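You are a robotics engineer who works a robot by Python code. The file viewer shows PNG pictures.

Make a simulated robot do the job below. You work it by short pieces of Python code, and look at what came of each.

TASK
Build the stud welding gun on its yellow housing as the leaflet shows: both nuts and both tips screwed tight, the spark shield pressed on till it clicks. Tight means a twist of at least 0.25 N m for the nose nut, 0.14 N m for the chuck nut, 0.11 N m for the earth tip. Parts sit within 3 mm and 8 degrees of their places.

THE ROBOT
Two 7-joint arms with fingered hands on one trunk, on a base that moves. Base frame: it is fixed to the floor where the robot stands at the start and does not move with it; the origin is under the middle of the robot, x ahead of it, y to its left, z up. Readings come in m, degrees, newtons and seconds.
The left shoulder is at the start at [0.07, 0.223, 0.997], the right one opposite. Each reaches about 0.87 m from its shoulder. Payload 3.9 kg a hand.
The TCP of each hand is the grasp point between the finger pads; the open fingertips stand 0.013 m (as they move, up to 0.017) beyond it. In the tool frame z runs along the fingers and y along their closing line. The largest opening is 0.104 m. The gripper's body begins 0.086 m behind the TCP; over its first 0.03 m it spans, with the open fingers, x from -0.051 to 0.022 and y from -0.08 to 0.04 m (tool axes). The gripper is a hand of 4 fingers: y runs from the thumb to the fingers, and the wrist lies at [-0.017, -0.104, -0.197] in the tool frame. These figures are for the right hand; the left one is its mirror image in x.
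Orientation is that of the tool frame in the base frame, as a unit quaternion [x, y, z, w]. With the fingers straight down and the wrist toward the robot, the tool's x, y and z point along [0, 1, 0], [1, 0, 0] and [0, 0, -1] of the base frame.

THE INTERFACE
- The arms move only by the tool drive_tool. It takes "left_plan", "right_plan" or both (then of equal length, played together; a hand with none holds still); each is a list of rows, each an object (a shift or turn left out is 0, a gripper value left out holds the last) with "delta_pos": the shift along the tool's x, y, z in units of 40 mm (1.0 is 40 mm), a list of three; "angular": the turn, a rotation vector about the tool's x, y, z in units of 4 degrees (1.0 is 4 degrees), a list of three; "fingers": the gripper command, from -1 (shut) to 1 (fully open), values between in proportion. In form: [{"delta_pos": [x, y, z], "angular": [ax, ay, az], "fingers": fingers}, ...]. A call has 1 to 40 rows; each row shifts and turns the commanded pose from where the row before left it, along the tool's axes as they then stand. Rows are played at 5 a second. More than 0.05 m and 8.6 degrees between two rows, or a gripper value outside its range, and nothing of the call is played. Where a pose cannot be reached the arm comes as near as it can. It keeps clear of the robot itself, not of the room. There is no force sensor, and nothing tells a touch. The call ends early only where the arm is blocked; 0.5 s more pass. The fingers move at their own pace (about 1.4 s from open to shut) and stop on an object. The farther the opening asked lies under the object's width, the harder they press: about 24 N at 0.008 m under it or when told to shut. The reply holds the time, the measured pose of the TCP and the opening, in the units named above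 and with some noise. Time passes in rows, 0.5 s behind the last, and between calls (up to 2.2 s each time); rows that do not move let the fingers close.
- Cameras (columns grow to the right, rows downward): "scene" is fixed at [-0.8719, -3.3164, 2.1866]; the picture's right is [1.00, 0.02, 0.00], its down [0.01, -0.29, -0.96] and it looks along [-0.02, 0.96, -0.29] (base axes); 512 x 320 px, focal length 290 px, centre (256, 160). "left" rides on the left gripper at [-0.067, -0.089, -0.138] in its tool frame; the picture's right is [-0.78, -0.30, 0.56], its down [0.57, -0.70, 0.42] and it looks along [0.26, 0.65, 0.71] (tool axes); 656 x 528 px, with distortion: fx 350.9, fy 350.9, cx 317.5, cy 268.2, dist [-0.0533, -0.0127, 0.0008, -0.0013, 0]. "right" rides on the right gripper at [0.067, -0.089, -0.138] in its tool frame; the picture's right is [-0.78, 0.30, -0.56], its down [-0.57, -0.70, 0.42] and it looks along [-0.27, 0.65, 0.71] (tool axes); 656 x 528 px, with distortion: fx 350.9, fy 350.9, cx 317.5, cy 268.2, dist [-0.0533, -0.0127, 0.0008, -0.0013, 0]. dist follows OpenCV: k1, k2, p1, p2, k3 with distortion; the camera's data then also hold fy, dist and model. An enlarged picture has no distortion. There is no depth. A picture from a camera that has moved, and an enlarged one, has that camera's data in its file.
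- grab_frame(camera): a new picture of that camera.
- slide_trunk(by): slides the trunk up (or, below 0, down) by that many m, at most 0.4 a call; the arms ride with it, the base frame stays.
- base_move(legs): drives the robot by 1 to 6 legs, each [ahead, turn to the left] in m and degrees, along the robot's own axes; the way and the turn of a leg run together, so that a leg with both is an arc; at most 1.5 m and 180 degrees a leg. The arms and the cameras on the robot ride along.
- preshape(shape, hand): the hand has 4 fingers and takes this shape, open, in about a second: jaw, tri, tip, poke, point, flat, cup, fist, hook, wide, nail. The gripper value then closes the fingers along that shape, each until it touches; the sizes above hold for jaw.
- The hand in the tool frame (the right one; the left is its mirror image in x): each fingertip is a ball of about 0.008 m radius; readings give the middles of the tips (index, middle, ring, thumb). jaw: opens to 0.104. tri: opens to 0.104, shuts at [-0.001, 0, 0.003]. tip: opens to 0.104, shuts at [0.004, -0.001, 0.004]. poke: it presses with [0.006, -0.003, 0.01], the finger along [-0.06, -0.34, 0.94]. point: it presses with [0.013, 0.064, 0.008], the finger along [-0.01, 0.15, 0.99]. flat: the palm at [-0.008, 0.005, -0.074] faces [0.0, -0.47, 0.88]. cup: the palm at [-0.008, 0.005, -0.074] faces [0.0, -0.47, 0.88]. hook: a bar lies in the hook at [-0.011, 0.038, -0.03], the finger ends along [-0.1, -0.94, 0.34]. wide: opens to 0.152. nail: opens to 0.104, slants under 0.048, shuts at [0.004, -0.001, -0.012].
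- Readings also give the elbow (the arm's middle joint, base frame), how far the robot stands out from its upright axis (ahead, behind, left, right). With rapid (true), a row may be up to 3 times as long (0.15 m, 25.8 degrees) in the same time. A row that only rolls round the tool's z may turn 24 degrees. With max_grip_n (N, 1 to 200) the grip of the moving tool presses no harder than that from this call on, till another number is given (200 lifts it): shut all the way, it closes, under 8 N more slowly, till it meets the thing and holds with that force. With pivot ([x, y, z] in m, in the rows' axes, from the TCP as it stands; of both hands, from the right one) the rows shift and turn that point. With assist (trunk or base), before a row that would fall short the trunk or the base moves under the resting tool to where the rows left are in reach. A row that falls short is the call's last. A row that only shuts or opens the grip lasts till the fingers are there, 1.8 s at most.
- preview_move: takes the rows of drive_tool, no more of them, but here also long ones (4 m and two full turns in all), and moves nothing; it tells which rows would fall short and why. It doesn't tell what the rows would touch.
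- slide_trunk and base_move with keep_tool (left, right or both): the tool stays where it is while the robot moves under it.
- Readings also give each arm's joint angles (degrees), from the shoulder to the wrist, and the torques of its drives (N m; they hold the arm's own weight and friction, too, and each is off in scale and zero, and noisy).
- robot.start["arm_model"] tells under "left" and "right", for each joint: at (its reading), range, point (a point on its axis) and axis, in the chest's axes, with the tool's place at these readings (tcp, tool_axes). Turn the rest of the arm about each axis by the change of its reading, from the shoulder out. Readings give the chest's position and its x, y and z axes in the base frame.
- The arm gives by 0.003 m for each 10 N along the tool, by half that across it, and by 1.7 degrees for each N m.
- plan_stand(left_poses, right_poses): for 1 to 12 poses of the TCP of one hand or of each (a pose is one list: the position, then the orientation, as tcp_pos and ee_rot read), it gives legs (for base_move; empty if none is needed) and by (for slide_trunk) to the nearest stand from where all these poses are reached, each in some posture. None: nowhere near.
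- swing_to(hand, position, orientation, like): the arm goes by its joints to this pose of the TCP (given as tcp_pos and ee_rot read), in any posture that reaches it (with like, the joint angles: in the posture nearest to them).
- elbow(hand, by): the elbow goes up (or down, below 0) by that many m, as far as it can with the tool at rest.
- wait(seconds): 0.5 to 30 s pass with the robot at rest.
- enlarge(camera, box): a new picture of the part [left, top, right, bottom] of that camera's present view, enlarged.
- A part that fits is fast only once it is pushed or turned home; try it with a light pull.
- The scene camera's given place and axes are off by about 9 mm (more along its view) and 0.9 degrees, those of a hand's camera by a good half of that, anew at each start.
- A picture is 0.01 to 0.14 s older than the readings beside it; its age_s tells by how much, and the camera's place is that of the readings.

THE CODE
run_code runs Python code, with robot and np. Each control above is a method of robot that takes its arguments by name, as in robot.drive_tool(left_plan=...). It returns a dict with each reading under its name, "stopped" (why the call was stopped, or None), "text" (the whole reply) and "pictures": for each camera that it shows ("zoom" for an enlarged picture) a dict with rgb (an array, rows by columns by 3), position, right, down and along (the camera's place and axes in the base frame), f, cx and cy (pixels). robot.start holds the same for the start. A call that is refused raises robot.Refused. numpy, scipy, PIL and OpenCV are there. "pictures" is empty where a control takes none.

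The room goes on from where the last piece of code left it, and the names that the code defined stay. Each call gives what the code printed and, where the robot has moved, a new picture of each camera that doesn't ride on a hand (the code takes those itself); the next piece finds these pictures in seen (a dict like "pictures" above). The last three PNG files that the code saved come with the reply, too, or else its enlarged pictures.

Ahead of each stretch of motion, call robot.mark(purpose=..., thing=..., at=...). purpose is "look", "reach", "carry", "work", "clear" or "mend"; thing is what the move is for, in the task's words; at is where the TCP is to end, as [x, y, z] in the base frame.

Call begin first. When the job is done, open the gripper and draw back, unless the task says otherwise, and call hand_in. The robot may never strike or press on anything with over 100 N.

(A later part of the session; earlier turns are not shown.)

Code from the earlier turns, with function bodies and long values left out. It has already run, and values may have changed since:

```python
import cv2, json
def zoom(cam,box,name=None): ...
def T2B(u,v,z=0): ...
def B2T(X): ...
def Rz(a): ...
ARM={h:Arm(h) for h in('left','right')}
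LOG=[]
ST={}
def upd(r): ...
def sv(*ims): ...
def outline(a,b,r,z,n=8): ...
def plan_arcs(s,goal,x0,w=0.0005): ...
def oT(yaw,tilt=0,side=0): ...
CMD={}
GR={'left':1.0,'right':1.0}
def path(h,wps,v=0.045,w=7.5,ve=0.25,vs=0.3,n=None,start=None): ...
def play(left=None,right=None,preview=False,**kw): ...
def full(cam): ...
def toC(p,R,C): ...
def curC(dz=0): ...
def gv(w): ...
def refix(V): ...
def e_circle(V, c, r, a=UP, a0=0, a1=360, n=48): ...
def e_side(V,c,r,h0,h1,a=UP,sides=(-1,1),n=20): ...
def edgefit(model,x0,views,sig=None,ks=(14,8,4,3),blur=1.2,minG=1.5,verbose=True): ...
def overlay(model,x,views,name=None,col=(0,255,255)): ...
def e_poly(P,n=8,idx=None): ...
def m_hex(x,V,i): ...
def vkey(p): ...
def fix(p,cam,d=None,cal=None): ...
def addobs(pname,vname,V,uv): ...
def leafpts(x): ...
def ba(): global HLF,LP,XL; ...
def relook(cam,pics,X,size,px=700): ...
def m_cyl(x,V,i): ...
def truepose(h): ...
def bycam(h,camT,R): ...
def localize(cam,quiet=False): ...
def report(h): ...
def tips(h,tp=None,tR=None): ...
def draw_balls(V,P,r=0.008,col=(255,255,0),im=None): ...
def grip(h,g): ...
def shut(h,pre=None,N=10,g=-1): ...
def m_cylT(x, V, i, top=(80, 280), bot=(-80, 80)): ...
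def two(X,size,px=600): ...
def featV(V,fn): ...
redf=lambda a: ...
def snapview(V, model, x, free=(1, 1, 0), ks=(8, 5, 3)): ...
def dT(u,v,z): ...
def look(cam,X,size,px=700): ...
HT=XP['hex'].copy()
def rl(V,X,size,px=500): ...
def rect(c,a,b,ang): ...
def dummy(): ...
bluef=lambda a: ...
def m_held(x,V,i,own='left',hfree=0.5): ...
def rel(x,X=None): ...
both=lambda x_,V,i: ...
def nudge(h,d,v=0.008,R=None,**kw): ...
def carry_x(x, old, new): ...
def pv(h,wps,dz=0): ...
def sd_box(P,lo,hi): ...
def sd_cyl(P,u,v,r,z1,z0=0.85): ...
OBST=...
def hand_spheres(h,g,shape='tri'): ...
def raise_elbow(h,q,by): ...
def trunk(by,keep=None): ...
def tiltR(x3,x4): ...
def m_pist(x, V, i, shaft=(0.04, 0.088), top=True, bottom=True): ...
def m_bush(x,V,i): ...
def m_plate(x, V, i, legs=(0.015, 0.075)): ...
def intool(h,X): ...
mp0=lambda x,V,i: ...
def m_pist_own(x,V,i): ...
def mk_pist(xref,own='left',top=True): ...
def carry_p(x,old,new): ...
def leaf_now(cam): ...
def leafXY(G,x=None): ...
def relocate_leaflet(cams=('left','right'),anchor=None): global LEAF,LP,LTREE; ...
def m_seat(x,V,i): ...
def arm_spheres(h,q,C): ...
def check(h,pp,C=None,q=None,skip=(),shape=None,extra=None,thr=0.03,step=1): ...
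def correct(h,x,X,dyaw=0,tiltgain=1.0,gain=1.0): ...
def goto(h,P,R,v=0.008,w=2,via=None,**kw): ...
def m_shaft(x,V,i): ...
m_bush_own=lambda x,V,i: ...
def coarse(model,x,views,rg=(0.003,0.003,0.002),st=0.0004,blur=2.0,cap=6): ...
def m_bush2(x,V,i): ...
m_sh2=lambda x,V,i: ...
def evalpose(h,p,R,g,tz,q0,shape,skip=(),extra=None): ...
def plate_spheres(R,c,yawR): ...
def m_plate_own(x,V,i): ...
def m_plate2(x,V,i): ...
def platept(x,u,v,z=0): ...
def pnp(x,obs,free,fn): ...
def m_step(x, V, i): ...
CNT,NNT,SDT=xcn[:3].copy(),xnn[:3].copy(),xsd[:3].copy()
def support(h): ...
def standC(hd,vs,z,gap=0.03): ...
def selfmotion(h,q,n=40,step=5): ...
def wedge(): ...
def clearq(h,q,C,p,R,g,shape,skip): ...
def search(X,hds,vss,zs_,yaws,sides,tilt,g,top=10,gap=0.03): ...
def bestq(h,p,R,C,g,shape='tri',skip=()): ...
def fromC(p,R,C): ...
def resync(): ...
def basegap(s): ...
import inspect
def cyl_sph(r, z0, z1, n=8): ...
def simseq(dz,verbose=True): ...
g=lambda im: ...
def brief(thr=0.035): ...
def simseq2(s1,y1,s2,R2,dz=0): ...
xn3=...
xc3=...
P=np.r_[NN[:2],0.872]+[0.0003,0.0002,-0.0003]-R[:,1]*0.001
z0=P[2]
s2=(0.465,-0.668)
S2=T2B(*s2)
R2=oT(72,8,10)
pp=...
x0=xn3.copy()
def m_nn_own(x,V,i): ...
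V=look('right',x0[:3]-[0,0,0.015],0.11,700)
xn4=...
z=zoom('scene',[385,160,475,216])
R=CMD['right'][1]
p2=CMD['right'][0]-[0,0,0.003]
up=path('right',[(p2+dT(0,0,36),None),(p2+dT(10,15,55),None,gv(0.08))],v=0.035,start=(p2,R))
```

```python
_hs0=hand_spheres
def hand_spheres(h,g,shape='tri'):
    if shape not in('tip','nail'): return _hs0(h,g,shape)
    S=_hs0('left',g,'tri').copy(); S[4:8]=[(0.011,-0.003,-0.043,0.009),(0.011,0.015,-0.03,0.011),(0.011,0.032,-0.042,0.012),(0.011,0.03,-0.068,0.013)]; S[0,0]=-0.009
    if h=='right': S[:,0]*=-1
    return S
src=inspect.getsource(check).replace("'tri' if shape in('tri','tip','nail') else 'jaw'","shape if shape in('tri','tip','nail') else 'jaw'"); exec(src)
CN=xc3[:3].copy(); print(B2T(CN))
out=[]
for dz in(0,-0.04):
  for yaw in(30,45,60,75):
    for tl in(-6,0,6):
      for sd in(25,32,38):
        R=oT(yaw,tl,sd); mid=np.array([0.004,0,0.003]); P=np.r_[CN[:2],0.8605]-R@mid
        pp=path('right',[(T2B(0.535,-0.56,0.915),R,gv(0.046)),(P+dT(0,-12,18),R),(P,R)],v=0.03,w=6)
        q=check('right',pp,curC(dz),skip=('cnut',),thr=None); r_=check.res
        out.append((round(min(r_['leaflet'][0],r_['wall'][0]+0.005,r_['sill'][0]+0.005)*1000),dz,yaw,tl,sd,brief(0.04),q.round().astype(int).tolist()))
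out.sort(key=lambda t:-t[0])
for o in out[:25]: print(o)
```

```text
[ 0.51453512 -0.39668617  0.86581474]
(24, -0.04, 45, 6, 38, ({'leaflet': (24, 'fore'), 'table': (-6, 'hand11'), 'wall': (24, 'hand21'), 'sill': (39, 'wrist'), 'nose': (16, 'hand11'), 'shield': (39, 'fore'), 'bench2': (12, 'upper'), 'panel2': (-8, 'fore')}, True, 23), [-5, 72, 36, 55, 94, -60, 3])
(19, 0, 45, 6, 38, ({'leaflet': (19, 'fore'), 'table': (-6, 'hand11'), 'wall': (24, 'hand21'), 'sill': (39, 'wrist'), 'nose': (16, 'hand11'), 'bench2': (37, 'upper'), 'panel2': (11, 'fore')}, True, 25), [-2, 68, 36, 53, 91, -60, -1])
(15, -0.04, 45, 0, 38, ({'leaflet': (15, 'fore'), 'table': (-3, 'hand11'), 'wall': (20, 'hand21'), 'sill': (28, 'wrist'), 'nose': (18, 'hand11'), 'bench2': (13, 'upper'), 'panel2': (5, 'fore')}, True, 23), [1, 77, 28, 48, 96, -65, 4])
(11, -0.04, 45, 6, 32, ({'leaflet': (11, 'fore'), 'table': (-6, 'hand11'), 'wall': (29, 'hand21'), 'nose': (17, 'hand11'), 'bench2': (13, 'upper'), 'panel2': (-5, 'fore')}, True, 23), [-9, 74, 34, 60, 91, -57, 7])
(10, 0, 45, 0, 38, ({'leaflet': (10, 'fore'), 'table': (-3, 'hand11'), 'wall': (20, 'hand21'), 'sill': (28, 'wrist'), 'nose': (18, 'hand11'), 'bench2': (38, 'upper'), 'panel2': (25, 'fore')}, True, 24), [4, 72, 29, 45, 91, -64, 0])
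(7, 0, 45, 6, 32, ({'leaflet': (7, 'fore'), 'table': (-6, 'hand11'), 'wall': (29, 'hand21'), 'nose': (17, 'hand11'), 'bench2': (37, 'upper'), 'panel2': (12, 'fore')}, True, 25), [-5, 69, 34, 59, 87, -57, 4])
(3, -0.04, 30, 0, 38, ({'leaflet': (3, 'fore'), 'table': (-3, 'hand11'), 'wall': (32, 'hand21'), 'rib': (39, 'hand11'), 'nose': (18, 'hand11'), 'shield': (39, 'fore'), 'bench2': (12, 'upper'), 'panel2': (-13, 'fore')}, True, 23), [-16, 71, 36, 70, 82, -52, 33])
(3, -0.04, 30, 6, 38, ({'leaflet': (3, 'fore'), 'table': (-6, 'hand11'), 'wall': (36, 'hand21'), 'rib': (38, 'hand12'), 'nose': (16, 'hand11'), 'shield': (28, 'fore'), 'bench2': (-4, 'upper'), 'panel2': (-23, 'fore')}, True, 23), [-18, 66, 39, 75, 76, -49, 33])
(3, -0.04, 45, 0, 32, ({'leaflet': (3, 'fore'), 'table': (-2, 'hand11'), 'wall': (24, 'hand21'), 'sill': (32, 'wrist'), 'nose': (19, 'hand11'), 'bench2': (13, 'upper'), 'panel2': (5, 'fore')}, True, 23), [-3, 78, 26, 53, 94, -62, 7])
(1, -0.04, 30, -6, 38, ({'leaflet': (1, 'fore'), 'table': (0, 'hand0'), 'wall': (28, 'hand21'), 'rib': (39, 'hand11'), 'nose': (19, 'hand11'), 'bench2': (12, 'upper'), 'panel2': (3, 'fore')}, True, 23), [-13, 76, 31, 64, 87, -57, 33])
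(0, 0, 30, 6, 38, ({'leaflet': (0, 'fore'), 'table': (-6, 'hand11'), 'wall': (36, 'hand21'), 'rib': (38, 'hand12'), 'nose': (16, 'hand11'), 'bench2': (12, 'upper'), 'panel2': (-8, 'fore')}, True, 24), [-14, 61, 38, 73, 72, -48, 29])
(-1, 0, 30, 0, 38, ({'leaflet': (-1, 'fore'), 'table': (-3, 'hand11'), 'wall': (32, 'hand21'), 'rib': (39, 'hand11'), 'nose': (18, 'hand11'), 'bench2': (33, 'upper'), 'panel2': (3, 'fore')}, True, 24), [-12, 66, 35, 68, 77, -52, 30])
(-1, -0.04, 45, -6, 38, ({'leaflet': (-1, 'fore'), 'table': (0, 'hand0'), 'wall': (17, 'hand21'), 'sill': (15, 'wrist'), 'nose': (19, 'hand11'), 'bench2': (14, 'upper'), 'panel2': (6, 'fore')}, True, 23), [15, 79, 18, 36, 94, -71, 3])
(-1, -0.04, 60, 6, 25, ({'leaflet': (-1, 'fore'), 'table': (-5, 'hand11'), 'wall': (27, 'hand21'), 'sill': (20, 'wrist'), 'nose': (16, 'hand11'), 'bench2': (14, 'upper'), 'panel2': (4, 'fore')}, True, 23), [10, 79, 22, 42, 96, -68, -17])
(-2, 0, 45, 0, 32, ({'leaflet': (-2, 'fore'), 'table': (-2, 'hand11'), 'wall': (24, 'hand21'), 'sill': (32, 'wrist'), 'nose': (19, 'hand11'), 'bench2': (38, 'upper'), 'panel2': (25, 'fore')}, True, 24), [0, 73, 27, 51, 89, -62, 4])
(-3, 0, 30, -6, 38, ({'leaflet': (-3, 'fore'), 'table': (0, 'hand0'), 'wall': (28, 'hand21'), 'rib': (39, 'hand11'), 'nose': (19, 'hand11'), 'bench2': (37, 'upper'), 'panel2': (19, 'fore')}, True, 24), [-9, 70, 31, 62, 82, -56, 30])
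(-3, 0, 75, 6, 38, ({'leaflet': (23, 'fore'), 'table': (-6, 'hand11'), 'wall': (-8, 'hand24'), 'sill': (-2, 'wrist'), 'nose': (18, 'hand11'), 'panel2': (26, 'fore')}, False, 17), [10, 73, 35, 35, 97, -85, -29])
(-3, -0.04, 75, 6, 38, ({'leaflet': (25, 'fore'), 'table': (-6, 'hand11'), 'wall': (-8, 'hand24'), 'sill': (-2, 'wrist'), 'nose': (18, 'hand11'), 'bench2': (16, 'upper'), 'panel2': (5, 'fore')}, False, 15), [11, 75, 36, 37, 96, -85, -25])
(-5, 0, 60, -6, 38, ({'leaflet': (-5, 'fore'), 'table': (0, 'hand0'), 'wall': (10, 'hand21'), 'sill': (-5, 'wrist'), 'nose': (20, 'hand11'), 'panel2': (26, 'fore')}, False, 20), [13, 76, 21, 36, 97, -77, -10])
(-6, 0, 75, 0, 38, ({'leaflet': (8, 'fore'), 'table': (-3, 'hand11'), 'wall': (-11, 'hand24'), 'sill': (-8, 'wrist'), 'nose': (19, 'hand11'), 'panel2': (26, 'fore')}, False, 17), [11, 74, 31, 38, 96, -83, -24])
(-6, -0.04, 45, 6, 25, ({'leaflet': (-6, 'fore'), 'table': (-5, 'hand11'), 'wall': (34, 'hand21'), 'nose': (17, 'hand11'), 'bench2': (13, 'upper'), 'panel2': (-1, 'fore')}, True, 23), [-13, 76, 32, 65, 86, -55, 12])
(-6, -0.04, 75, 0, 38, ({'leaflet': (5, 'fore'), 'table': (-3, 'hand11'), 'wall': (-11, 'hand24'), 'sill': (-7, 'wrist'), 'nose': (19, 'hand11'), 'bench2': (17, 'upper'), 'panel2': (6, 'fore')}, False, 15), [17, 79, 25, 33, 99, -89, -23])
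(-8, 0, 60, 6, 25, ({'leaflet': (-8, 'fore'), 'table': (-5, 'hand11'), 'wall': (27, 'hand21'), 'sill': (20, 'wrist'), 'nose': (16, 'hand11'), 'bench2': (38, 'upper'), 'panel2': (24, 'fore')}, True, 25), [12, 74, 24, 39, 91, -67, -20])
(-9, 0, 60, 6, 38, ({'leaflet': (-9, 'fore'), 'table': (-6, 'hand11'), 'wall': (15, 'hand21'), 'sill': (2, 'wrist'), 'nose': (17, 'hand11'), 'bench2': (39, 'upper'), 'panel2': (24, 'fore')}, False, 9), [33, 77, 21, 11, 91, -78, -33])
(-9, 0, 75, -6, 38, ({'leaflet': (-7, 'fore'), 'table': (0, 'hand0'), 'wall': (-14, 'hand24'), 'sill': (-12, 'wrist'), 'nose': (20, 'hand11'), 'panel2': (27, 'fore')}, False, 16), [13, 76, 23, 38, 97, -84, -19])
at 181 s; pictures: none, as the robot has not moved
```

```python
def cand(tipT,shape,yaws,tls,sds,dzs=(0,),top=12,ztip=0.872,g=1):
    out=[]
    for dz in dzs:
      for yaw in yaws:
        for tl in tls:
          for sd in sds:
            R=oT(yaw,tl,sd); P=np.r_[CN[:2],ztip]-R@tipT
            pp=path('right',[(P+dT(0,-60,30),R,g),(P+dT(0,0,12),R),(P,R)],v=0.04,w=6)
            q=check('right',pp,curC(dz),skip=('cnut',),thr=None,shape=shape); r_=check.res
            sc=min(r_['leaflet'][0],r_['wall'][0]+0.005,r_['sill'][0]+0.005,r_['table'][0]+0.03)
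            if check.ok: out.append((round(sc*1000),dz,yaw,tl,sd,brief(0.04),q.round().astype(int).tolist()))
    out.sort(key=lambda t:-t[0])
    for o in out[:top]: print(o)
print('tip'); cand(np.array([0.0122,0.0539,0.0042]),'tip',(55,65,75,85),(0,3,6),(10,17,24,31))
_hs1=hand_spheres
def hand_spheres(h,g,shape='tri'):
    if shape!='point': return _hs1(h,g,shape)
    S=_hs1('left',1,'tip').copy(); S[0]=(-0.013,0.063,0.001,0.008); S[11]=(0.0,-0.03,-0.03,0.012); S[12]=(0,-0.04,-0.045,0.014); S[13]=(0,-0.04,-0.06,0.015)
    if h=='right': S[:,0]*=-1
    return S
exec(src.replace("('tri','tip','nail')","('tri','tip','nail','point')"))
print('point'); cand(np.array([0.013,0.063,0.001]),'point',(55,65,75,85),(8,14,20),(5,12,20,28))
```

```text
tip
(26, 0, 65, 3, 31, ({'leaflet': (26, 'fore'), 'table': (0, 'hand11'), 'sill': (33, 'wrist'), 'rib': (27, 'hand11'), 'nose': (8, 'hand11'), 'bench2': (38, 'upper'), 'panel2': (22, 'fore')}, True, 25), [8, 76, 30, 35, 96, -79, -26])
(25, 0, 65, 6, 24, ({'leaflet': (26, 'fore'), 'table': (-5, 'hand11'), 'rib': (27, 'hand11'), 'nose': (6, 'hand11'), 'bench2': (37, 'upper'), 'panel2': (20, 'fore')}, True, 25), [-7, 72, 38, 53, 95, -71, -21])
(24, 0, 65, 6, 31, ({'leaflet': (25, 'hand11'), 'table': (-6, 'hand11'), 'rib': (27, 'hand11'), 'nose': (5, 'hand11'), 'bench2': (38, 'upper'), 'panel2': (20, 'fore')}, True, 25), [3, 74, 35, 39, 97, -77, -26])
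(19, 0, 65, 3, 24, ({'leaflet': (19, 'fore'), 'table': (1, 'hand11'), 'rib': (28, 'hand11'), 'nose': (9, 'hand11'), 'bench2': (38, 'upper'), 'panel2': (23, 'fore')}, True, 25), [-5, 75, 34, 50, 95, -73, -20])
(16, 0, 75, 6, 17, ({'leaflet': (16, 'fore'), 'table': (-3, 'hand11'), 'sill': (31, 'wrist'), 'nose': (8, 'hand11'), 'bench2': (38, 'upper'), 'panel2': (23, 'fore')}, True, 25), [3, 77, 29, 42, 96, -76, -36])
(13, 0, 65, 0, 31, ({'leaflet': (13, 'fore'), 'table': (6, 'hand11'), 'wall': (40, 'wrist'), 'sill': (26, 'wrist'), 'rib': (28, 'hand11'), 'nose': (12, 'hand11'), 'bench2': (39, 'upper'), 'panel2': (24, 'fore')}, True, 25), [16, 78, 24, 28, 94, -82, -27])
(12, 0, 65, 0, 24, ({'leaflet': (12, 'fore'), 'table': (7, 'hand11'), 'sill': (34, 'wrist'), 'rib': (29, 'hand11'), 'nose': (12, 'hand11'), 'bench2': (39, 'upper'), 'panel2': (24, 'fore')}, True, 25), [-1, 77, 30, 46, 96, -75, -19])
(9, 0, 55, 0, 31, ({'leaflet': (9, 'hand11'), 'table': (6, 'hand11'), 'rib': (12, 'hand11'), 'nose': (13, 'hand11'), 'bench2': (37, 'upper'), 'panel2': (21, 'fore')}, True, 25), [-11, 72, 39, 58, 94, -70, -4])
(9, 0, 65, 6, 17, ({'leaflet': (9, 'fore'), 'table': (-3, 'hand11'), 'rib': (28, 'hand11'), 'nose': (7, 'hand11'), 'bench2': (37, 'upper'), 'panel2': (20, 'fore')}, True, 25), [-14, 71, 39, 63, 91, -66, -17])
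(7, 0, 55, 3, 31, ({'leaflet': (7, 'hand11'), 'table': (0, 'hand11'), 'rib': (9, 'hand11'), 'nose': (9, 'hand11'), 'bench2': (37, 'upper'), 'panel2': (14, 'fore')}, True, 25), [-13, 69, 41, 61, 93, -68, -5])
(7, 0, 75, 6, 10, ({'leaflet': (7, 'fore'), 'table': (-2, 'hand11'), 'nose': (8, 'hand11'), 'bench2': (38, 'upper'), 'panel2': (23, 'fore')}, True, 25), [-9, 75, 34, 56, 93, -69, -30])
(6, 0, 55, 3, 24, ({'leaflet': (6, 'fore'), 'table': (1, 'hand11'), 'rib': (10, 'hand11'), 'nose': (9, 'hand11'), 'bench2': (37, 'upper'), 'panel2': (17, 'fore')}, True, 25), [-17, 69, 41, 68, 88, -65, -2])
point
(43, 0, 65, 8, 28, ({'table': (13, 'hand0'), 'bench2': (37, 'upper'), 'panel2': (14, 'fore')}, True, 25), [-7, 70, 41, 52, 97, -73, -23])
(41, 0, 75, 14, 20, ({'table': (11, 'hand11'), 'nose': (39, 'hand11'), 'bench2': (36, 'upper'), 'panel2': (14, 'fore')}, True, 25), [-1, 71, 40, 44, 97, -75, -41])
(38, 0, 65, 14, 28, ({'table': (8, 'hand11'), 'nose': (36, 'hand11'), 'bench2': (29, 'upper'), 'panel2': (0, 'fore')}, True, 25), [-9, 65, 46, 55, 97, -70, -27])
(36, 0, 65, 14, 20, ({'leaflet': (36, 'wrist'), 'table': (11, 'hand11'), 'nose': (37, 'hand11'), 'bench2': (22, 'upper'), 'panel2': (-4, 'fore')}, True, 25), [-15, 63, 47, 66, 91, -64, -22])
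(36, 0, 85, 20, 5, ({'table': (6, 'hand11'), 'nose': (36, 'hand11'), 'bench2': (35, 'upper'), 'panel2': (5, 'fore')}, True, 25), [-6, 67, 45, 52, 95, -70, -53])
(35, 0, 75, 14, 12, ({'leaflet': (35, 'fore'), 'table': (14, 'hand0'), 'bench2': (36, 'upper'), 'panel2': (8, 'fore')}, True, 25), [-11, 67, 44, 60, 93, -67, -35])
(34, 0, 75, 20, 12, ({'table': (4, 'hand11'), 'nose': (33, 'hand11'), 'shield': (36, 'fore'), 'bench2': (18, 'upper'), 'panel2': (-7, 'fore')}, True, 25), [-11, 63, 48, 62, 93, -65, -40])
(34, 0, 85, 14, 5, ({'leaflet': (34, 'fore'), 'table': (13, 'hand0'), 'bench2': (37, 'upper'), 'panel2': (17, 'fore')}, True, 25), [-6, 71, 40, 51, 95, -71, -49])
(34, 0, 85, 20, 12, ({'table': (4, 'hand11'), 'wall': (38, 'wrist'), 'nose': (36, 'hand11'), 'bench2': (36, 'upper'), 'panel2': (12, 'fore')}, True, 25), [10, 74, 38, 29, 96, -79, -61])
(31, 0, 65, 20, 20, ({'leaflet': (38, 'hand11'), 'table': (1, 'hand11'), 'nose': (30, 'hand11'), 'shield': (26, 'fore'), 'bench2': (1, 'upper'), 'panel2': (-14, 'fore')}, True, 25), [-14, 58, 50, 68, 91, -62, -27])
(31, 0, 75, 20, 20, ({'table': (1, 'hand11'), 'nose': (32, 'hand11'), 'bench2': (32, 'upper'), 'panel2': (2, 'fore')}, True, 25), [-3, 67, 46, 46, 98, -73, -45])
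(30, 0, 75, 8, 20, ({'leaflet': (30, 'fore'), 'table': (13, 'hand0'), 'sill': (36, 'wrist'), 'bench2': (38, 'upper'), 'panel2': (21, 'fore')}, True, 25), [3, 75, 33, 39, 96, -78, -38])
at 181 s; pictures: none, as the robot has not moved
```

```python
Rp=oT(69,10,24); ftip=np.array([0.013,0.063,0.001]); Pp=np.r_[CN[:2],0.869]-Rp@ftip
robot.mark(purpose='reach',thing='chuck nut',at=Pp.tolist())
upd(robot.preshape(shape='point',hand='right')); GR['right']=1; print(ST['right_fingertips'],ST['right_opening'])
ftip=np.array(ST['right_fingertips'][0]); Pp=np.r_[CN[:2],0.869]-Rp@ftip
pp=path('right',[(T2B(0.508,-0.57,0.912),oT(70,10,20)),(Pp+dT(0,-25,24),Rp),(Pp+dT(0,0,16),Rp)],v=0.035,ve=0.15)
check('right',pp,thr=0.045)
if check.ok and check.res['leaflet'][0]>0.03: play(right=pp)
```

```text
[[0.0128, 0.0645, -0.0012], [-0.0113, -0.0072, -0.0528], [-0.0302, -0.0115, -0.0561], [0.0211, 0.0322, -0.027]] 0.0001
right 9 rows; ik True jmargin 25 q [ -7.  71.  42.  52.  97. -74. -28.] elb [ 0.22 -0.77  1.  ] {'leaflet': (42, 8, 'fore'), 'table': (24, 8, 'hand0'), 'sill': (39, 3, 'wrist'), 'bench2': (38, 0, 'upper'), 'cnut': (9, 8, 'hand0'), 'panel2': (22, 1, 'fore')}
right t 184.8 T [ 0.5011 -0.4585  0.8665] err mm [-1.4  0.8 -1.1] deg [-0.12  0.24  0.26] open 0.0001 q [-6.6, 70.2, 42.3, 52.0, 95.6, -74.2, -28.0] elb [ 0.23 -0.76  1.  ]
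at 185 s; pictures: scene
```

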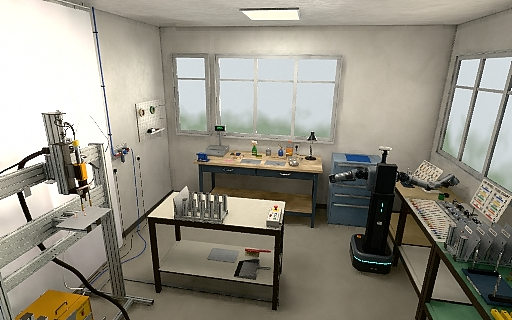

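```python
tp,tR=report('right')
Vc=look('right',CN+[0,0,0.004],0.08,800)
xc4=edgefit(m_step,coarse(m_step,xc3,[Vc],rg=(.005,.005,0)),[Vc],sig=[.003,.003,1e-4,0,0,.001,.001,0,.001,.001],ks=(6,4,3)); print(B2T(xc4[:3]),xc4[5:]*1000)
ft=tips('right'); print('tip',B2T(ft[0]),(B2T(ft[0])-B2T(xc4[:3]))*1000)
sv(('a.png',draw_balls(Vc,ft,im=overlay(m_step,xc4,[Vc]))),('b.png',full('right')['rgb']))
```

```text
right true-cmd mm [-2.  -1.2 -0.4] deg [-0.14  0.07  0.19]
fit inliers 0.33 med px 0.22
[ 0.51446273 -0.3978911   0.86581402] [10.4010944  14.34688426  5.         15.02415305  6.60527187]
tip [ 0.51176561 -0.39872769  0.8830271 ] [-2.69712368 -0.83658951 17.21308402]
at 185 s; pictures: a.png, b.png
```

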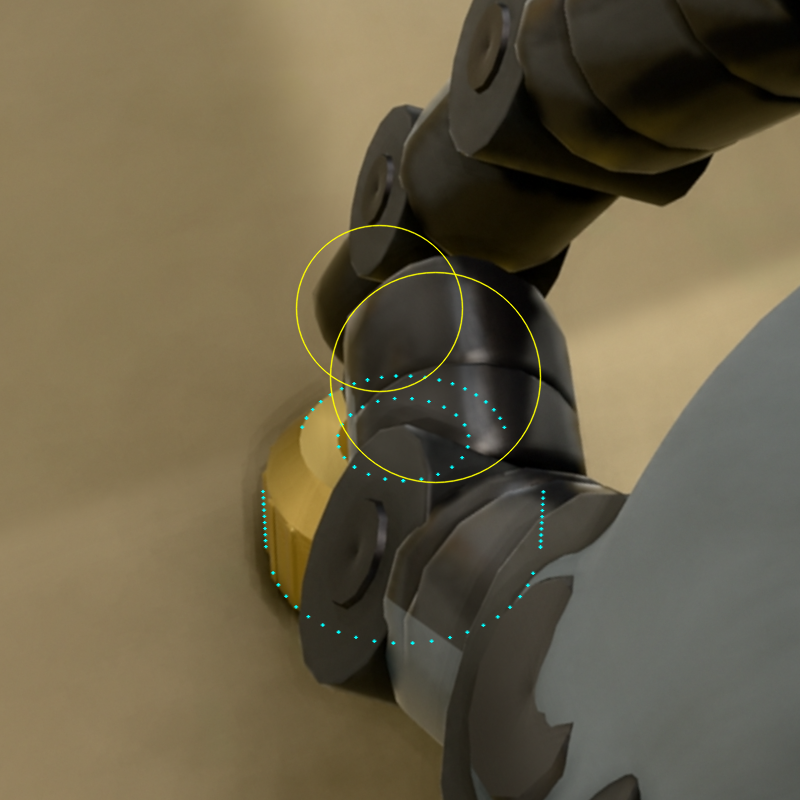

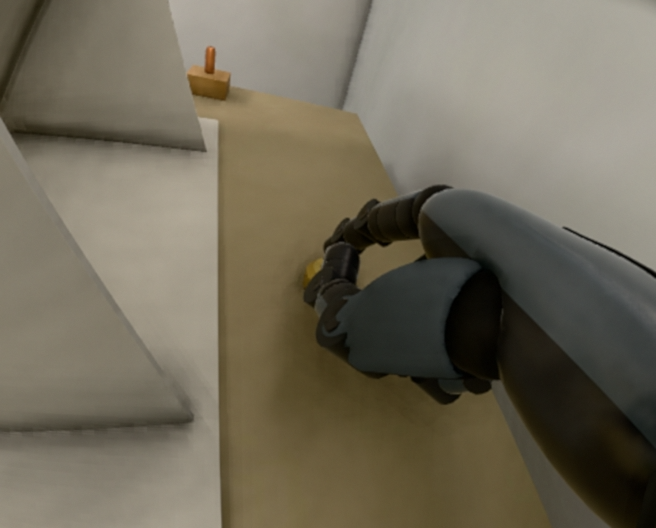

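```python
P0=CMD['right'][0]+dT(2.4,0.8,-14.4); R=CMD['right'][1]
robot.mark(purpose='carry',thing='chuck nut',at=(P0+dT(30,-155,0)).tolist())
pp=path('right',[(P0+dT(0,0,5),R),(P0,R)],v=0.007,vs=0.7,ve=0.4); pp+=[pp[-1]]
pp+=path('right',[(P0+dT(4,-22,0),R)],v=0.008,vs=0.3,ve=0.6,start=(P0,R))
check('right',pp,skip=('cnut',),thr=0.04); play(right=pp)
```

```text
right 10 rows; ik True jmargin 40 q [ -8.  70.  44.  49.  96. -75. -32.] elb [ 0.22 -0.77  1.  ] {'table': (10, 3, 'hand0')}
right t 187.2 T [ 0.5091 -0.4799  0.8542] err mm [0.2 0.3 1. ] deg [ 0.6  -0.18  0.19] open 0.0001 q [-7.7, 69.5, 44.6, 49.1, 96.2, -75.2, -32.2] elb [ 0.22 -0.77  1.  ]
at 187 s; pictures: scene
```

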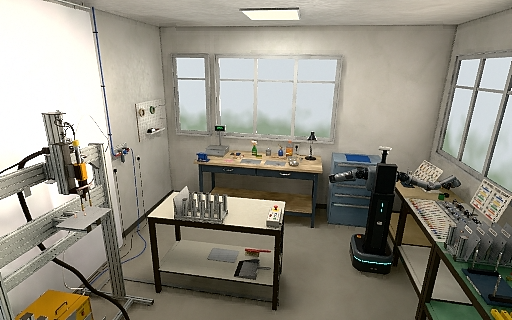

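```python
tp,tR=report('right'); ft=tips('right'); x0=xc4.copy(); x0[:3]+=dT(4,-22,0)
Vc=look('right',x0[:3]+[0,0,0.004],0.09,700); print(B2T(ft[0]),ST['right_fingertips'])
z=zoom('scene',[410,165,470,203])
sv(('a.png',draw_balls(Vc,ft,im=overlay(m_step,x0,[Vc]))),('b.png',cv2.resize(z['rgb'],None,fx=2,fy=2,interpolation=cv2.INTER_CUBIC)))
```

```text
right true-cmd mm [-0.2 -0.1  1.6] deg [ 0.68 -0.28  0.16]
[ 0.51969338 -0.41877818  0.87165706] [[0.0128, 0.0634, 0.0001], [-0.0112, -0.0068, -0.0557], [-0.0298, -0.0105, -0.0622], [0.0183, 0.0302, -0.0261]]
at 187 s; pictures: a.png, b.png
```

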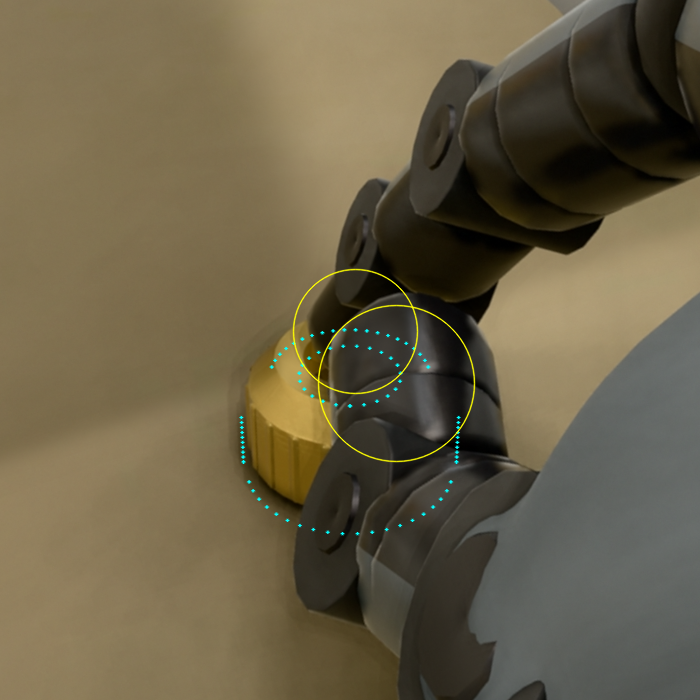

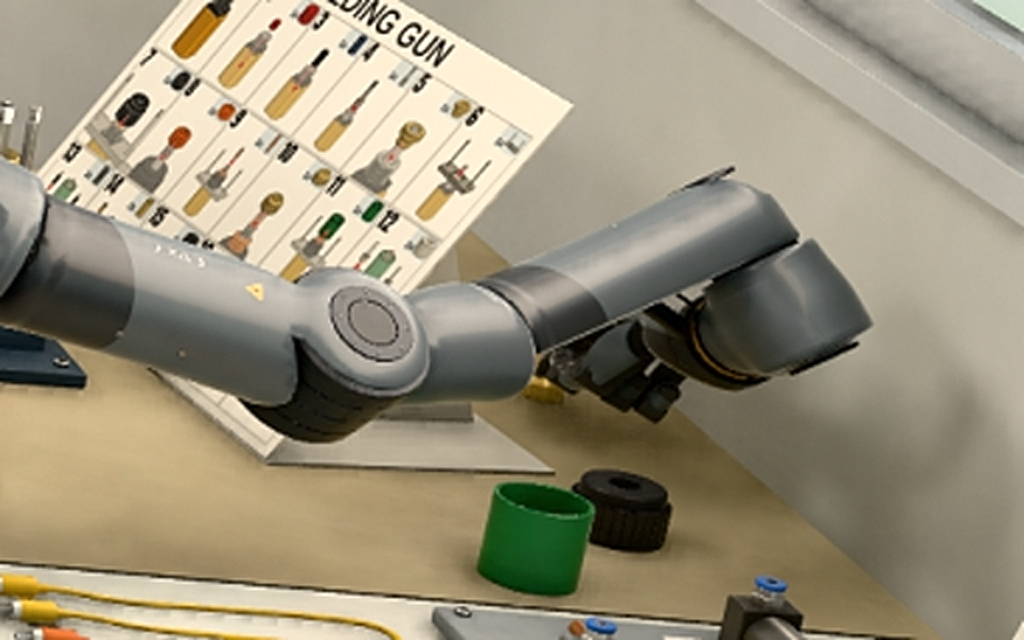

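```python
Vc=look('right',x0[:3]+dT(-4,3,-5),0.04,800)
def m_cn_left(x,V,i):
    a=tiltR(x[3],x[4])[:,2]; c=x[:3]
    return [e_circle(V,c,x[5],a,-135,-25,20),e_circle(V,c-a*x[8],x[6]-0.0004,a,-80,-28,14),e_circle(V,c-a*x[7],x[6]-0.0003,a,-80,-15,14)]+e_side(V,c,x[6],-x[8]+0.0015,-x[7]-0.001,a,sides=(-1,),n=10)
x1=coarse(m_cn_left,x0,[Vc],rg=(.005,.005,0)); x1=edgefit(m_cn_left,x1,[Vc],sig=[.003,.003,.001,.15,.15,0,0,0,0,0],ks=(20,12,6,4)); print(B2T(x1[:3]),np.degrees(x1[3:5]))
sv(('a.png',overlay(m_cn_left,x1,[Vc])))
print(ST['right_joint torques'],LOG[-2]['right_joint torques'])
```

```text
fit inliers 0.59 med px 0.26
[ 0.51985816 -0.41724469  0.86674684] [-0.09269499 -0.22925878]
[2.48, 18.78, 6.06, 5.9, -0.6, -0.31, -0.13] [4.46, 20.58, 7.7, 7.77, 0.13, 0.28, -0.03]
at 187 s; pictures: a.png
```

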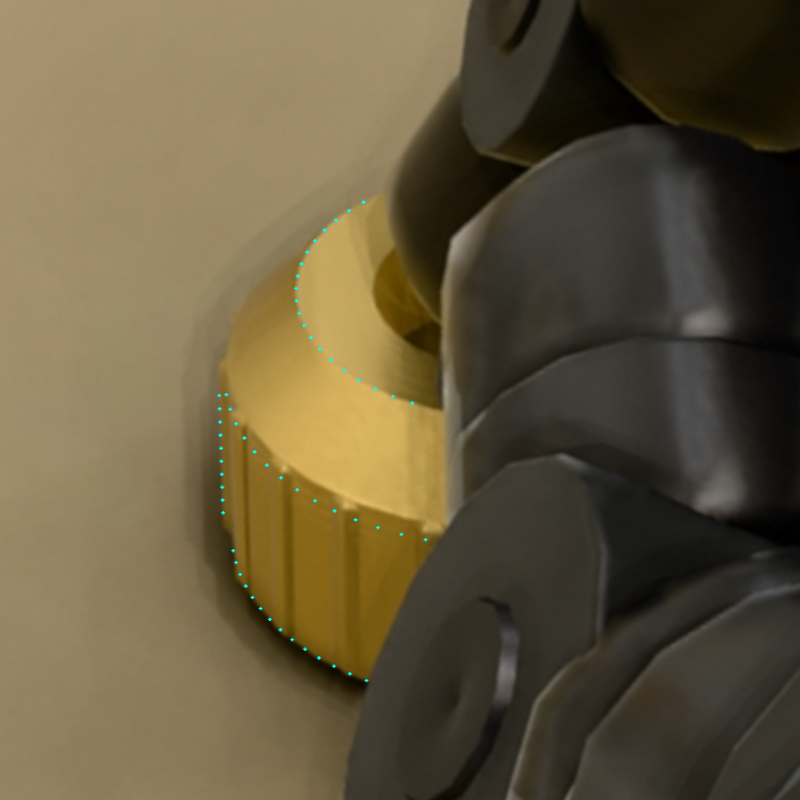

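```python
tgt=T2B(0.548,-0.555); d=tgt-x1[:3]; d[2]=0; P0=CMD['right'][0].copy(); R=CMD['right'][1]
pp=path('right',[(P0+d+[0,0,0.0003],R)],v=0.014,vs=0.4,ve=0.3); pp+=[pp[-1]]
q=check('right',pp,skip=('cnut',),thr=0.045)
up=path('right',[(P0+d+dT(0,0,18),R),(P0+d+dT(0,25,50),oT(67,3,8))],v=0.03,start=pp[-1][:2]); q=check('right',up,q=q,skip=('cnut',),thr=0.045)
for yaw in(55,62,70):
    check('right',path('right',[(tgt+[0,0,0.89],oT(yaw),gv(0.046)),(tgt+[0,0,0.864],oT(yaw))],start=up[-1][:2]),q=q,skip=('cnut',),thr=0.045,shape='tri')
```

```text
right 14 rows; ik True jmargin 29 q [-19.  73.  59.  34.  99. -86. -47.] elb [ 0.23 -0.8   1.03] {'table': (10, 0, 'hand0'), 'wall': (25, 12, 'hand21'), 'sill': (30, 12, 'wrist'), 'nose': (31, 10, 'hand12'), 'panel2': (29, 6, 'fore')}
right 6 rows; ik True jmargin 28 q [-36.  69.  60.  67.  91. -75. -26.] elb [ 0.22 -0.86  1.03] {'table': (18, 0, 'hand0'), 'wall': (25, 0, 'hand21'), 'sill': (25, 1, 'wrist'), 'nose': (33, 0, 'hand12'), 'panel2': (38, 2, 'fore')}
right 5 rows; ik True jmargin 29 q [-37.  70.  47.  75.  78. -61.  -5.] elb [ 0.22 -0.85  1.03] {'leaflet': (14, 2, 'wrist'), 'table': (0, 4, 'hand0'), 'wall': (38, 1, 'hand21'), 'sill': (43, 0, 'wrist'), 'nose': (27, 0, 'hand11')}
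right 5 rows; ik True jmargin 31 q [-34.  71.  48.  71.  82. -63. -16.] elb [ 0.22 -0.85  1.03] {'leaflet': (20, 2, 'wrist'), 'table': (0, 4, 'hand0'), 'wall': (38, 1, 'hand21'), 'sill': (41, 0, 'wrist'), 'nose': (27, 0, 'hand11'), 'panel2': (45, 4, 'elbow')}
right 5 rows; ik True jmargin 32 q [-30.  73.  47.  65.  87. -67. -28.] elb [ 0.22 -0.83  1.03] {'leaflet': (32, 2, 'wrist'), 'table': (0, 4, 'hand0'), 'wall': (39, 1, 'hand21'), 'sill': (39, 0, 'wrist'), 'nose': (27, 0, 'hand11')}
at 187 s; pictures: none, as the robot has not moved
```

```python
tgt=T2B(0.547,-0.563); d=tgt-x1[:3]; d[2]=0; ftip=np.array(ST['right_fingertips'][0]); F0=P0+R@ftip; Re=oT(72,10,17)
robot.mark(purpose='carry',thing='chuck nut',at=(F0+d-Re@ftip).tolist())
pf=path('right',[(F0+d+[0,0,0.0002],Re)],v=0.014,vs=0.4,ve=0.3,start=(F0,R)); pp=[(p-S@ftip,S,1) for p,S,_ in pf]; pp+=[pp[-1]]
Pe=pp[-1][0]; up=path('right',[(Pe+dT(0,2,18),Re),(Pe+dT(2,35,58),oT(74,2,3))],v=0.03,start=pp[-1][:2])
check('right',pp+up,skip=('cnut',),thr=0.045)
play(right=pp+up)
robot.mark(purpose='reach',thing='chuck nut',at=(tgt+[0,0,0.864]).tolist())
upd(robot.preshape(shape='tri',hand='right')); GR['right']=1
```

```text
right 20 rows; ik True jmargin 32 q [-33.  72.  60.  64.  90. -77. -34.] elb [ 0.22 -0.85  1.03] {'table': (10, 0, 'hand0'), 'wall': (30, 12, 'hand21'), 'sill': (26, 16, 'wrist'), 'nose': (30, 9, 'hand12'), 'panel2': (20, 8, 'fore')}
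right t 191.6 T [ 0.5421 -0.5927  0.9129] err mm [ 0.1 -0.9  0.1] deg [ 0.11  0.36 -0.25] open 0.096 q [-33.7, 72.3, 59.6, 64.0, 91.0, -77.1, -34.1] elb [ 0.22 -0.84  1.04]
at 193 s; pictures: scene
```

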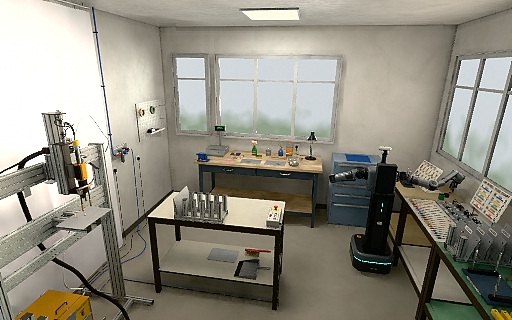

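```python
tp,tR=report('right'); x0=xc3.copy(); x0[:2]=tgt[:2]
Vc=look('right',x0[:3]-[0,0,0.007],0.07,700)
xc5=edgefit(m_step,coarse(m_step,x0,[Vc],rg=(.007,.007,0)),[Vc],sig=[.003,.003,1e-4,0,0,.001,.001,0,.001,.001],ks=(6,4,3)); print(B2T(xc5[:3]),xc5[5:]*1000)
sv(('a.png',overlay(m_step,xc5,[Vc])),('b.png',full('right')['rgb']))
```

```text
right true-cmd mm [-0.1 -1.6 -1.5] deg [ 0.19  0.23 -0.21]
fit inliers 0.82 med px 0.23
[ 0.54696261 -0.56470225  0.86581417] [10.47669085 14.32753138  5.         15.06073196  6.65225251]
at 193 s; pictures: a.png, b.png
```

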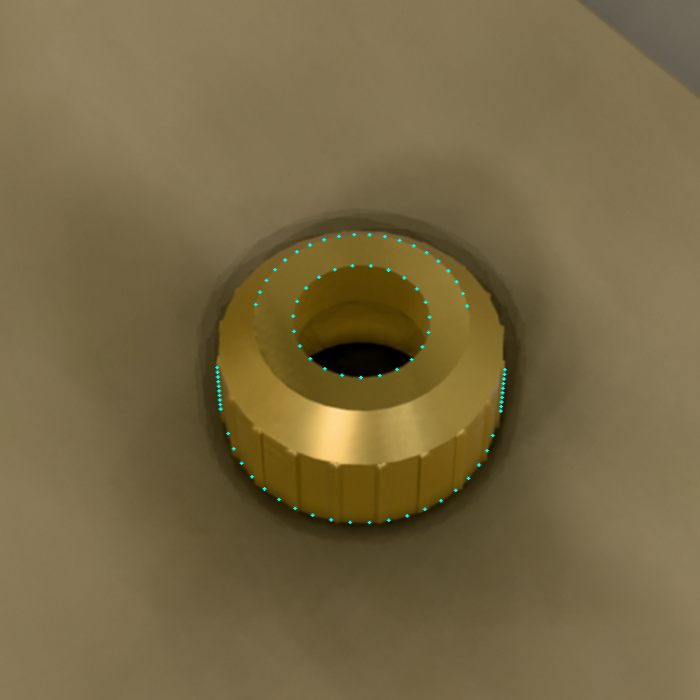

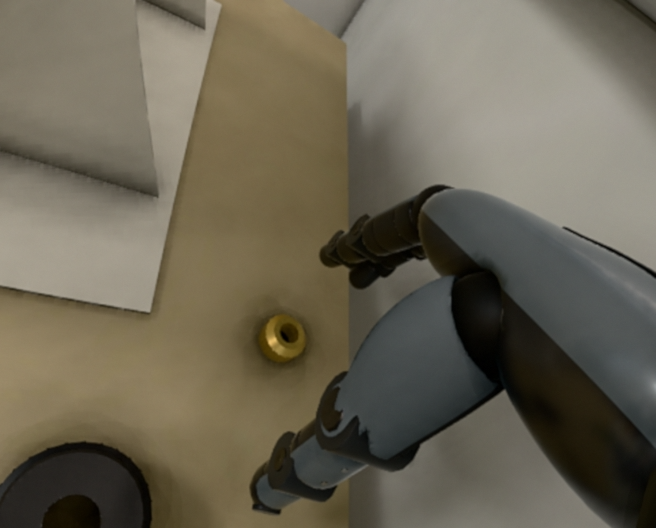

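```python
R=oT(74,0,0); P=np.r_[xc5[:2],0.8633]+dT(0,0.8,0)-R[:,1]*0.0005
robot.mark(purpose='reach',thing='chuck nut',at=P.tolist())
pp=path('right',[(P+dT(0,-2,25),R,gv(0.052)),(P,R,gv(0.044))],v=0.016,w=2,ve=0.2)
check('right',pp,skip=('cnut',),thr=0.045)
shut('right',pp,N=7)
V=look('right',xc5[:3]-[0,0,0.005],0.08,600); sv(('a.png',draw_balls(V,tips('right'),im=overlay(m_step,xc5,[V]))))
```

```text
right 7 rows; ik True jmargin 32 q [-29.  72.  49.  64.  88. -70. -34.] elb [ 0.22 -0.83  1.03] {'table': (-1, 6, 'hand0'), 'wall': (42, 2, 'hand21'), 'sill': (34, 0, 'wrist'), 'nose': (34, 0, 'hand11'), 'panel2': (44, 6, 'elbow')}
right t 195.8 T [ 0.5473 -0.563   0.8629] err mm [ 0.7  1.3 -0.4] deg [ 0.27  0.17 -0.18] open 0.0214 q [-28.2, 71.8, 48.7, 63.3, 87.8, -70.2, -34.1] elb [ 0.22 -0.83  1.02]
tips [[8.1, 16.9, 4.1], [-10.7, 14.3, 3.7], [-29.9, -6.4, -54.3], [-0.5, -23.2, 3.0]]
at 196 s; pictures: scene, a.png
```

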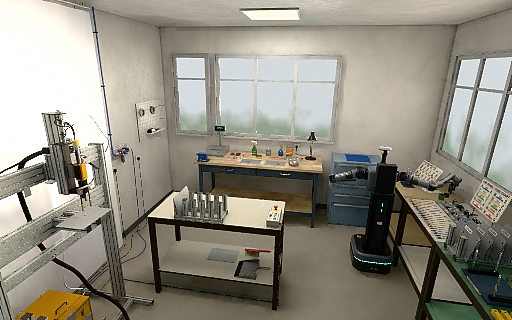

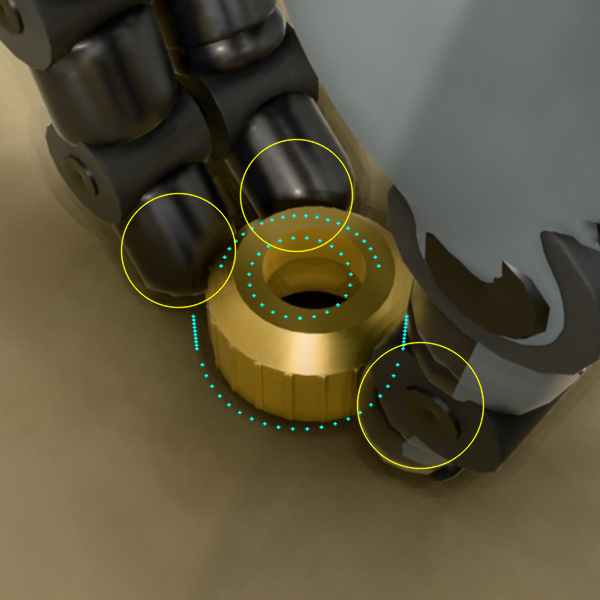

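```python
OBST.pop('cnut',None)
def CT(u,v,hd,z): b=T2B(u,v); return (np.array([b[0],b[1],z]),Rz(hd-9))
hu,hv=B2T(HT)[:2]
QR0=np.array([10,50,30,100,40,-60,-30.]); QL0=np.array([5,60,-30,110,-30,-60,40.])
def bestik(h,p,R,C,seeds):
    best=None
    for s in seeds:
        q,ok=ARM[h].ik(*toC(p,R,C),s,marg=1)
        if ok and q[5]<0:
            m=np.minimum(q-ARM[h].rng[:,0],ARM[h].rng[:,1]-q); m[3]=min(q[3]-25,m[3]); m=m.min()
            if best is None or m>best[0]: best=(m,q)
    return best or (-99,seeds[0])
print(ARM['left'].rng.round().tolist())
for L in LOG:
    if 'left_joint angles' in L and L['time'] in (LOG[10]['time'],LOG[20]['time'],LOG[30]['time']): print(L['time'],L['left_joint angles'],L['right_joint angles'])
KEY=[('right','nosepick',T2B(0.463,-0.669,0.872),oT(5)),('right','shieldpick',T2B(0.375,-0.755,0.896),oT(0)),('right','n+50',T2B(hu,hv,0.99),oT(50)),('right','n-50',T2B(hu,hv,0.99),oT(-50)),('right','hi',T2B(hu,hv,1.12),oT(15)),
('left','chuck',T2B(0.394,-0.049,0.905),oT(10)),('left','b1',T2B(0.063,-0.222,0.88),oT(0)),('left','b2',T2B(0.107,-0.036,0.88),oT(10)),('left','legL',T2B(hu,hv+0.062,1.08),oT(0)),('left','legR',T2B(hu,hv-0.062,1.08),oT(-10)),('left','t+',T2B(hu,hv+0.062,1.06),oT(40)),('left','t-',T2B(hu,hv+0.062,1.06),oT(-50))]
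out=[]
for hd in(0,8,16):
  for vv in(-0.42,-0.47,-0.52):
    for back in(0,0.03):
      for z in(1.22,1.28,1.34):
        u=-0.04-support(hd)-back; C=CT(u,vv,hd,z)
        ms=[round(bestik(h,p,R,C,[QR0,np.array([-20,60,60,90,70,-70,-20.])] if h=='right' else [QL0,np.array([-20,60,-60,90,-70,-70,20.])])[0]) for h,n,p,R in KEY]; out.append((min(ms),hd,vv,round(u,3),z,ms))
out.sort(key=lambda t:-t[0])
for o in out[:16]: print(o)
```

```text
[[-66.0, 170.0], [-23.0, 147.0], [-147.0, 147.0], [2.0, 144.0], [-164.0, 164.0], [-115.0, 115.0], [-172.0, 172.0]]
30.0 [-3.2, 13.1, -35.8, 129.8, -11.5, -88.3, 32.0] [35.9, 50.6, -30.4, 85.9, 130.1, -62.8, -75.0]
49.7 [12.6, 36.7, 19.6, 89.5, 32.0, -75.6, 0.1] [38.1, 54.0, -28.8, 90.1, 131.1, -62.4, -69.3]
68.4 [-7.3, 16.3, -38.4, 125.8, -13.7, -77.0, 31.1] [34.3, 45.0, -32.3, 77.4, 128.7, -64.4, -83.3]
(5, 8, -0.42, np.float64(-0.295), 1.34, [24, 55, 16, 5, 6, 31, 20, 28, 15, 14, 8, 14])
(4, 0, -0.42, np.float64(-0.278), 1.34, [18, 52, 21, 4, 9, 47, 15, 25, 8, 13, 6, 6])
(3, 8, -0.47, np.float64(-0.295), 1.34, [25, 56, 22, 3, 6, 25, 19, 32, 12, 15, 10, 12])
(2, 8, -0.42, np.float64(-0.325), 1.34, [2, 47, 21, 5, 7, 15, 24, 32, 16, 17, 6, 19])
(2, 8, -0.47, np.float64(-0.325), 1.34, [5, 49, 26, 4, 7, 2, 22, 36, 16, 17, 11, 17])
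(1, 0, -0.42, np.float64(-0.308), 1.28, [17, 53, 19, 1, 3, 47, 7, 18, 5, 7, 3, 4])
(1, 0, -0.47, np.float64(-0.278), 1.34, [18, 52, 25, 1, 8, 43, 15, 30, 5, 14, 6, 4])
(1, 8, -0.42, np.float64(-0.295), 1.28, [38, 55, 12, 1, 2, 41, 10, 19, 6, 5, 2, 8])
(1, 8, -0.42, np.float64(-0.325), 1.28, [24, 56, 14, 1, 2, 29, 14, 23, 7, 8, 3, 14])
(-1, 16, -0.42, np.float64(-0.308), 1.34, [30, 57, 13, 6, 5, -1, 26, 35, 16, 18, 5, 23])
(-99, 0, -0.42, np.float64(-0.278), 1.22, [43, 50, 12, -99, 2, 49, -99, 7, -99, 3, -99, -99])
(-99, 0, -0.42, np.float64(-0.278), 1.28, [33, 56, 15, -99, 2, 56, 4, 15, 3, 6, 2, 1])
(-99, 0, -0.42, np.float64(-0.308), 1.22, [30, 52, 16, -99, 5, 51, 1, 10, -99, 3, -99, 4])
(-99, 0, -0.42, np.float64(-0.308), 1.34, [-99, 44, 24, 3, 8, 37, 18, 28, 12, 13, 7, 9])
(-99, 0, -0.47, np.float64(-0.278), 1.22, [43, 48, 14, -99, 6, 53, -99, 11, -99, -99, -99, -99])
(-99, 0, -0.47, np.float64(-0.278), 1.28, [33, 54, 21, -99, 3, 52, 4, 21, 1, 4, 3, 1])
at 196 s; pictures: none, as the robot has not moved
```

```python
C=CT(-0.295,-0.45,8,1.34)
for h,n,p,R in KEY:
    m,q=bestik(h,p,R,C,[QR0,np.array([-20,60,60,90,70,-70,-20.])] if h=='right' else [QL0,np.array([-20,60,-60,90,-70,-70,20.])])
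    qs=selfmotion(h,q,n=30); ms=[np.minimum(s-ARM[h].rng[:,0],ARM[h].rng[:,1]-s).min() for s in qs]; b=qs[int(np.argmax(ms))]
    print(n,round(m),q.round(),'| best',round(max(ms)),b.round(),B2T(arm_spheres(h,b,C)[3][3]).round(2))
```

```text
nosepick 25 [ 36.  26. -25.  50.  27. -43.  19.] | best 54 [ 57.  46. -91.  56.  53. -23.  58.] [ 0.07 -0.77  1.24]
shieldpick 57 [ 13.  35. -13.  82.  24. -53.  22.] | best 62 [ 14.  40. -19.  82.  26. -51.  27.] [-0.07 -0.82  1.13]
n+50 19 [  5.  18. -41. 125.  13. -79.   8.] | best 22 [ -4.  -1. -34. 122.   3. -83.  -9.] [-0.19 -0.64  1.05]
n-50 3 [   1.  -20.  -42.   93.  -54. -108.   86.] | best 3 [   1.  -20.  -42.   93.  -54. -108.   86.] [-0.18 -0.54  1.08]
hi 6 [  15.    0.  -43.  128.  -15. -109.   34.] | best 9 [   8.  -11.  -41.  126.  -25. -106.   23.] [-0.15 -0.58  1.07]
chuck 28 [ 41.  30. -35.  53.  33. -45.  25.] | best 56 [ 59.  46. -87.  58.  56. -28.  52.] [-0.03 -0.04  1.25]
b1 19 [-21.  38. -36. 125.  -8. -55.  42.] | best 20 [-32.  -1. -21. 124.  -9. -57.   0.] [-0.38 -0.26  1.08]
b2 31 [-15.  60. -25. 113.  15. -41.  49.] | best 35 [  49.   88. -108.  109.  -16.  -27.  121.] [-0.19  0.07  1.34]
legL 13 [   6.    5.  -38.  131.  -12. -100.   28.] | best 15 [  1.  -7. -36. 129. -21. -98.  17.] [-0.22 -0.27  1.06]
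legR 14 [  24.   10.  -55.  123.   -1. -101.   47.] | best 17 [ 37.  23. -62. 126.  12. -98.  63.] [-0.07 -0.12  1.13]
t+ 10 [   2.  -12.  -41.  115.  -45. -105.   54.] | best 10 [   2.  -12.  -41.  115.  -45. -105.   54.] [-0.22 -0.29  1.06]
t- 12 [ 11.  22. -26. 132.  38. -90.  -8.] | best 15 [   6.    3.  -21.  129.   25. -100.  -22.] [-0.2  -0.21  1.06]
at 196 s; pictures: none, as the robot has not moved
```

```python
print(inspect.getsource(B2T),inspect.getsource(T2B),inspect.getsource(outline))
C=CT(-0.28,-0.40,0,1.41)
KEY2=[k for k in KEY if k[1] not in('nosepick','n-50')]+[('right','n-25',T2B(hu,hv,0.99),oT(-25))]
for hd,u,vv in[(0,-0.28,-0.40),(0,-0.30,-0.40),(0,-0.28,-0.37)]:
  C=CT(u,vv,hd,1.41); print(hd,u,vv,end=': ')
  for h,n,p,R in KEY2:
    m,q=bestik(h,p,R,C,[QR0,np.array([-20,60,60,90,70,-70,-20.])] if h=='right' else [QL0,np.array([-20,60,-60,90,-70,-70,20.])])
    qs=selfmotion(h,q,n=12); ms=[min(np.minimum(s-ARM[h].rng[:,0],ARM[h].rng[:,1]-s).min(),s[3]-25) for s in qs]; print(n,round(m),round(max(ms)),end=' | ')
  print()
s0=np.array(ST['robot x, y, heading']); gA=np.r_[T2B(-0.282,-0.40)[:2],-9-0.8]; print(s0,gA,basegap(gA))
legs=plan_arcs(s0,gA,[0.2,35,0.25,-60,0.06,-65])
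legs=plan_arcs(s0,gA,[0.25,30,0.18,-120,0.04,0])
```

```text
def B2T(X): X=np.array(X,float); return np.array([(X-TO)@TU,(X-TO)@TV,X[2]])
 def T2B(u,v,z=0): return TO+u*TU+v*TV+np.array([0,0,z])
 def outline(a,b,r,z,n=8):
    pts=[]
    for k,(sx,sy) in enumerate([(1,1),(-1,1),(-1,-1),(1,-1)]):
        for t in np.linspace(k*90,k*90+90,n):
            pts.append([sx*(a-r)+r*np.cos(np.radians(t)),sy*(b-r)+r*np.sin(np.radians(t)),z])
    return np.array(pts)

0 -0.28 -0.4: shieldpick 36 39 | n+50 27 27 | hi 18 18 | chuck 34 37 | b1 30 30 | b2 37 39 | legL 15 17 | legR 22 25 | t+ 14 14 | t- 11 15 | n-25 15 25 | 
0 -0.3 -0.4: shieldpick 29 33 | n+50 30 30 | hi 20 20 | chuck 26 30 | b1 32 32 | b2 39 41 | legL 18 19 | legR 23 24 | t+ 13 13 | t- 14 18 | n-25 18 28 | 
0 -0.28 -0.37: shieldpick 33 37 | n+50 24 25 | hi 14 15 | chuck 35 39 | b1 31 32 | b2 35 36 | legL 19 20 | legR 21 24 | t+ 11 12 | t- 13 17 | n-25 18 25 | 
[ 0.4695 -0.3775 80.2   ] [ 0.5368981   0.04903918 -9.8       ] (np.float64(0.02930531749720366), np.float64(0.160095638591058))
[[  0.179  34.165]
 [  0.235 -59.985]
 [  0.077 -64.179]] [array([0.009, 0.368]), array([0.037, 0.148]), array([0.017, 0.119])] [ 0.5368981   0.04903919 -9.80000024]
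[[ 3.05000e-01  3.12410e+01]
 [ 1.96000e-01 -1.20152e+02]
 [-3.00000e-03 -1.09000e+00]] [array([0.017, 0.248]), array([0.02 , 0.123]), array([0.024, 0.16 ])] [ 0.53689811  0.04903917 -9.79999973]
at 196 s; pictures: none, as the robot has not moved
```

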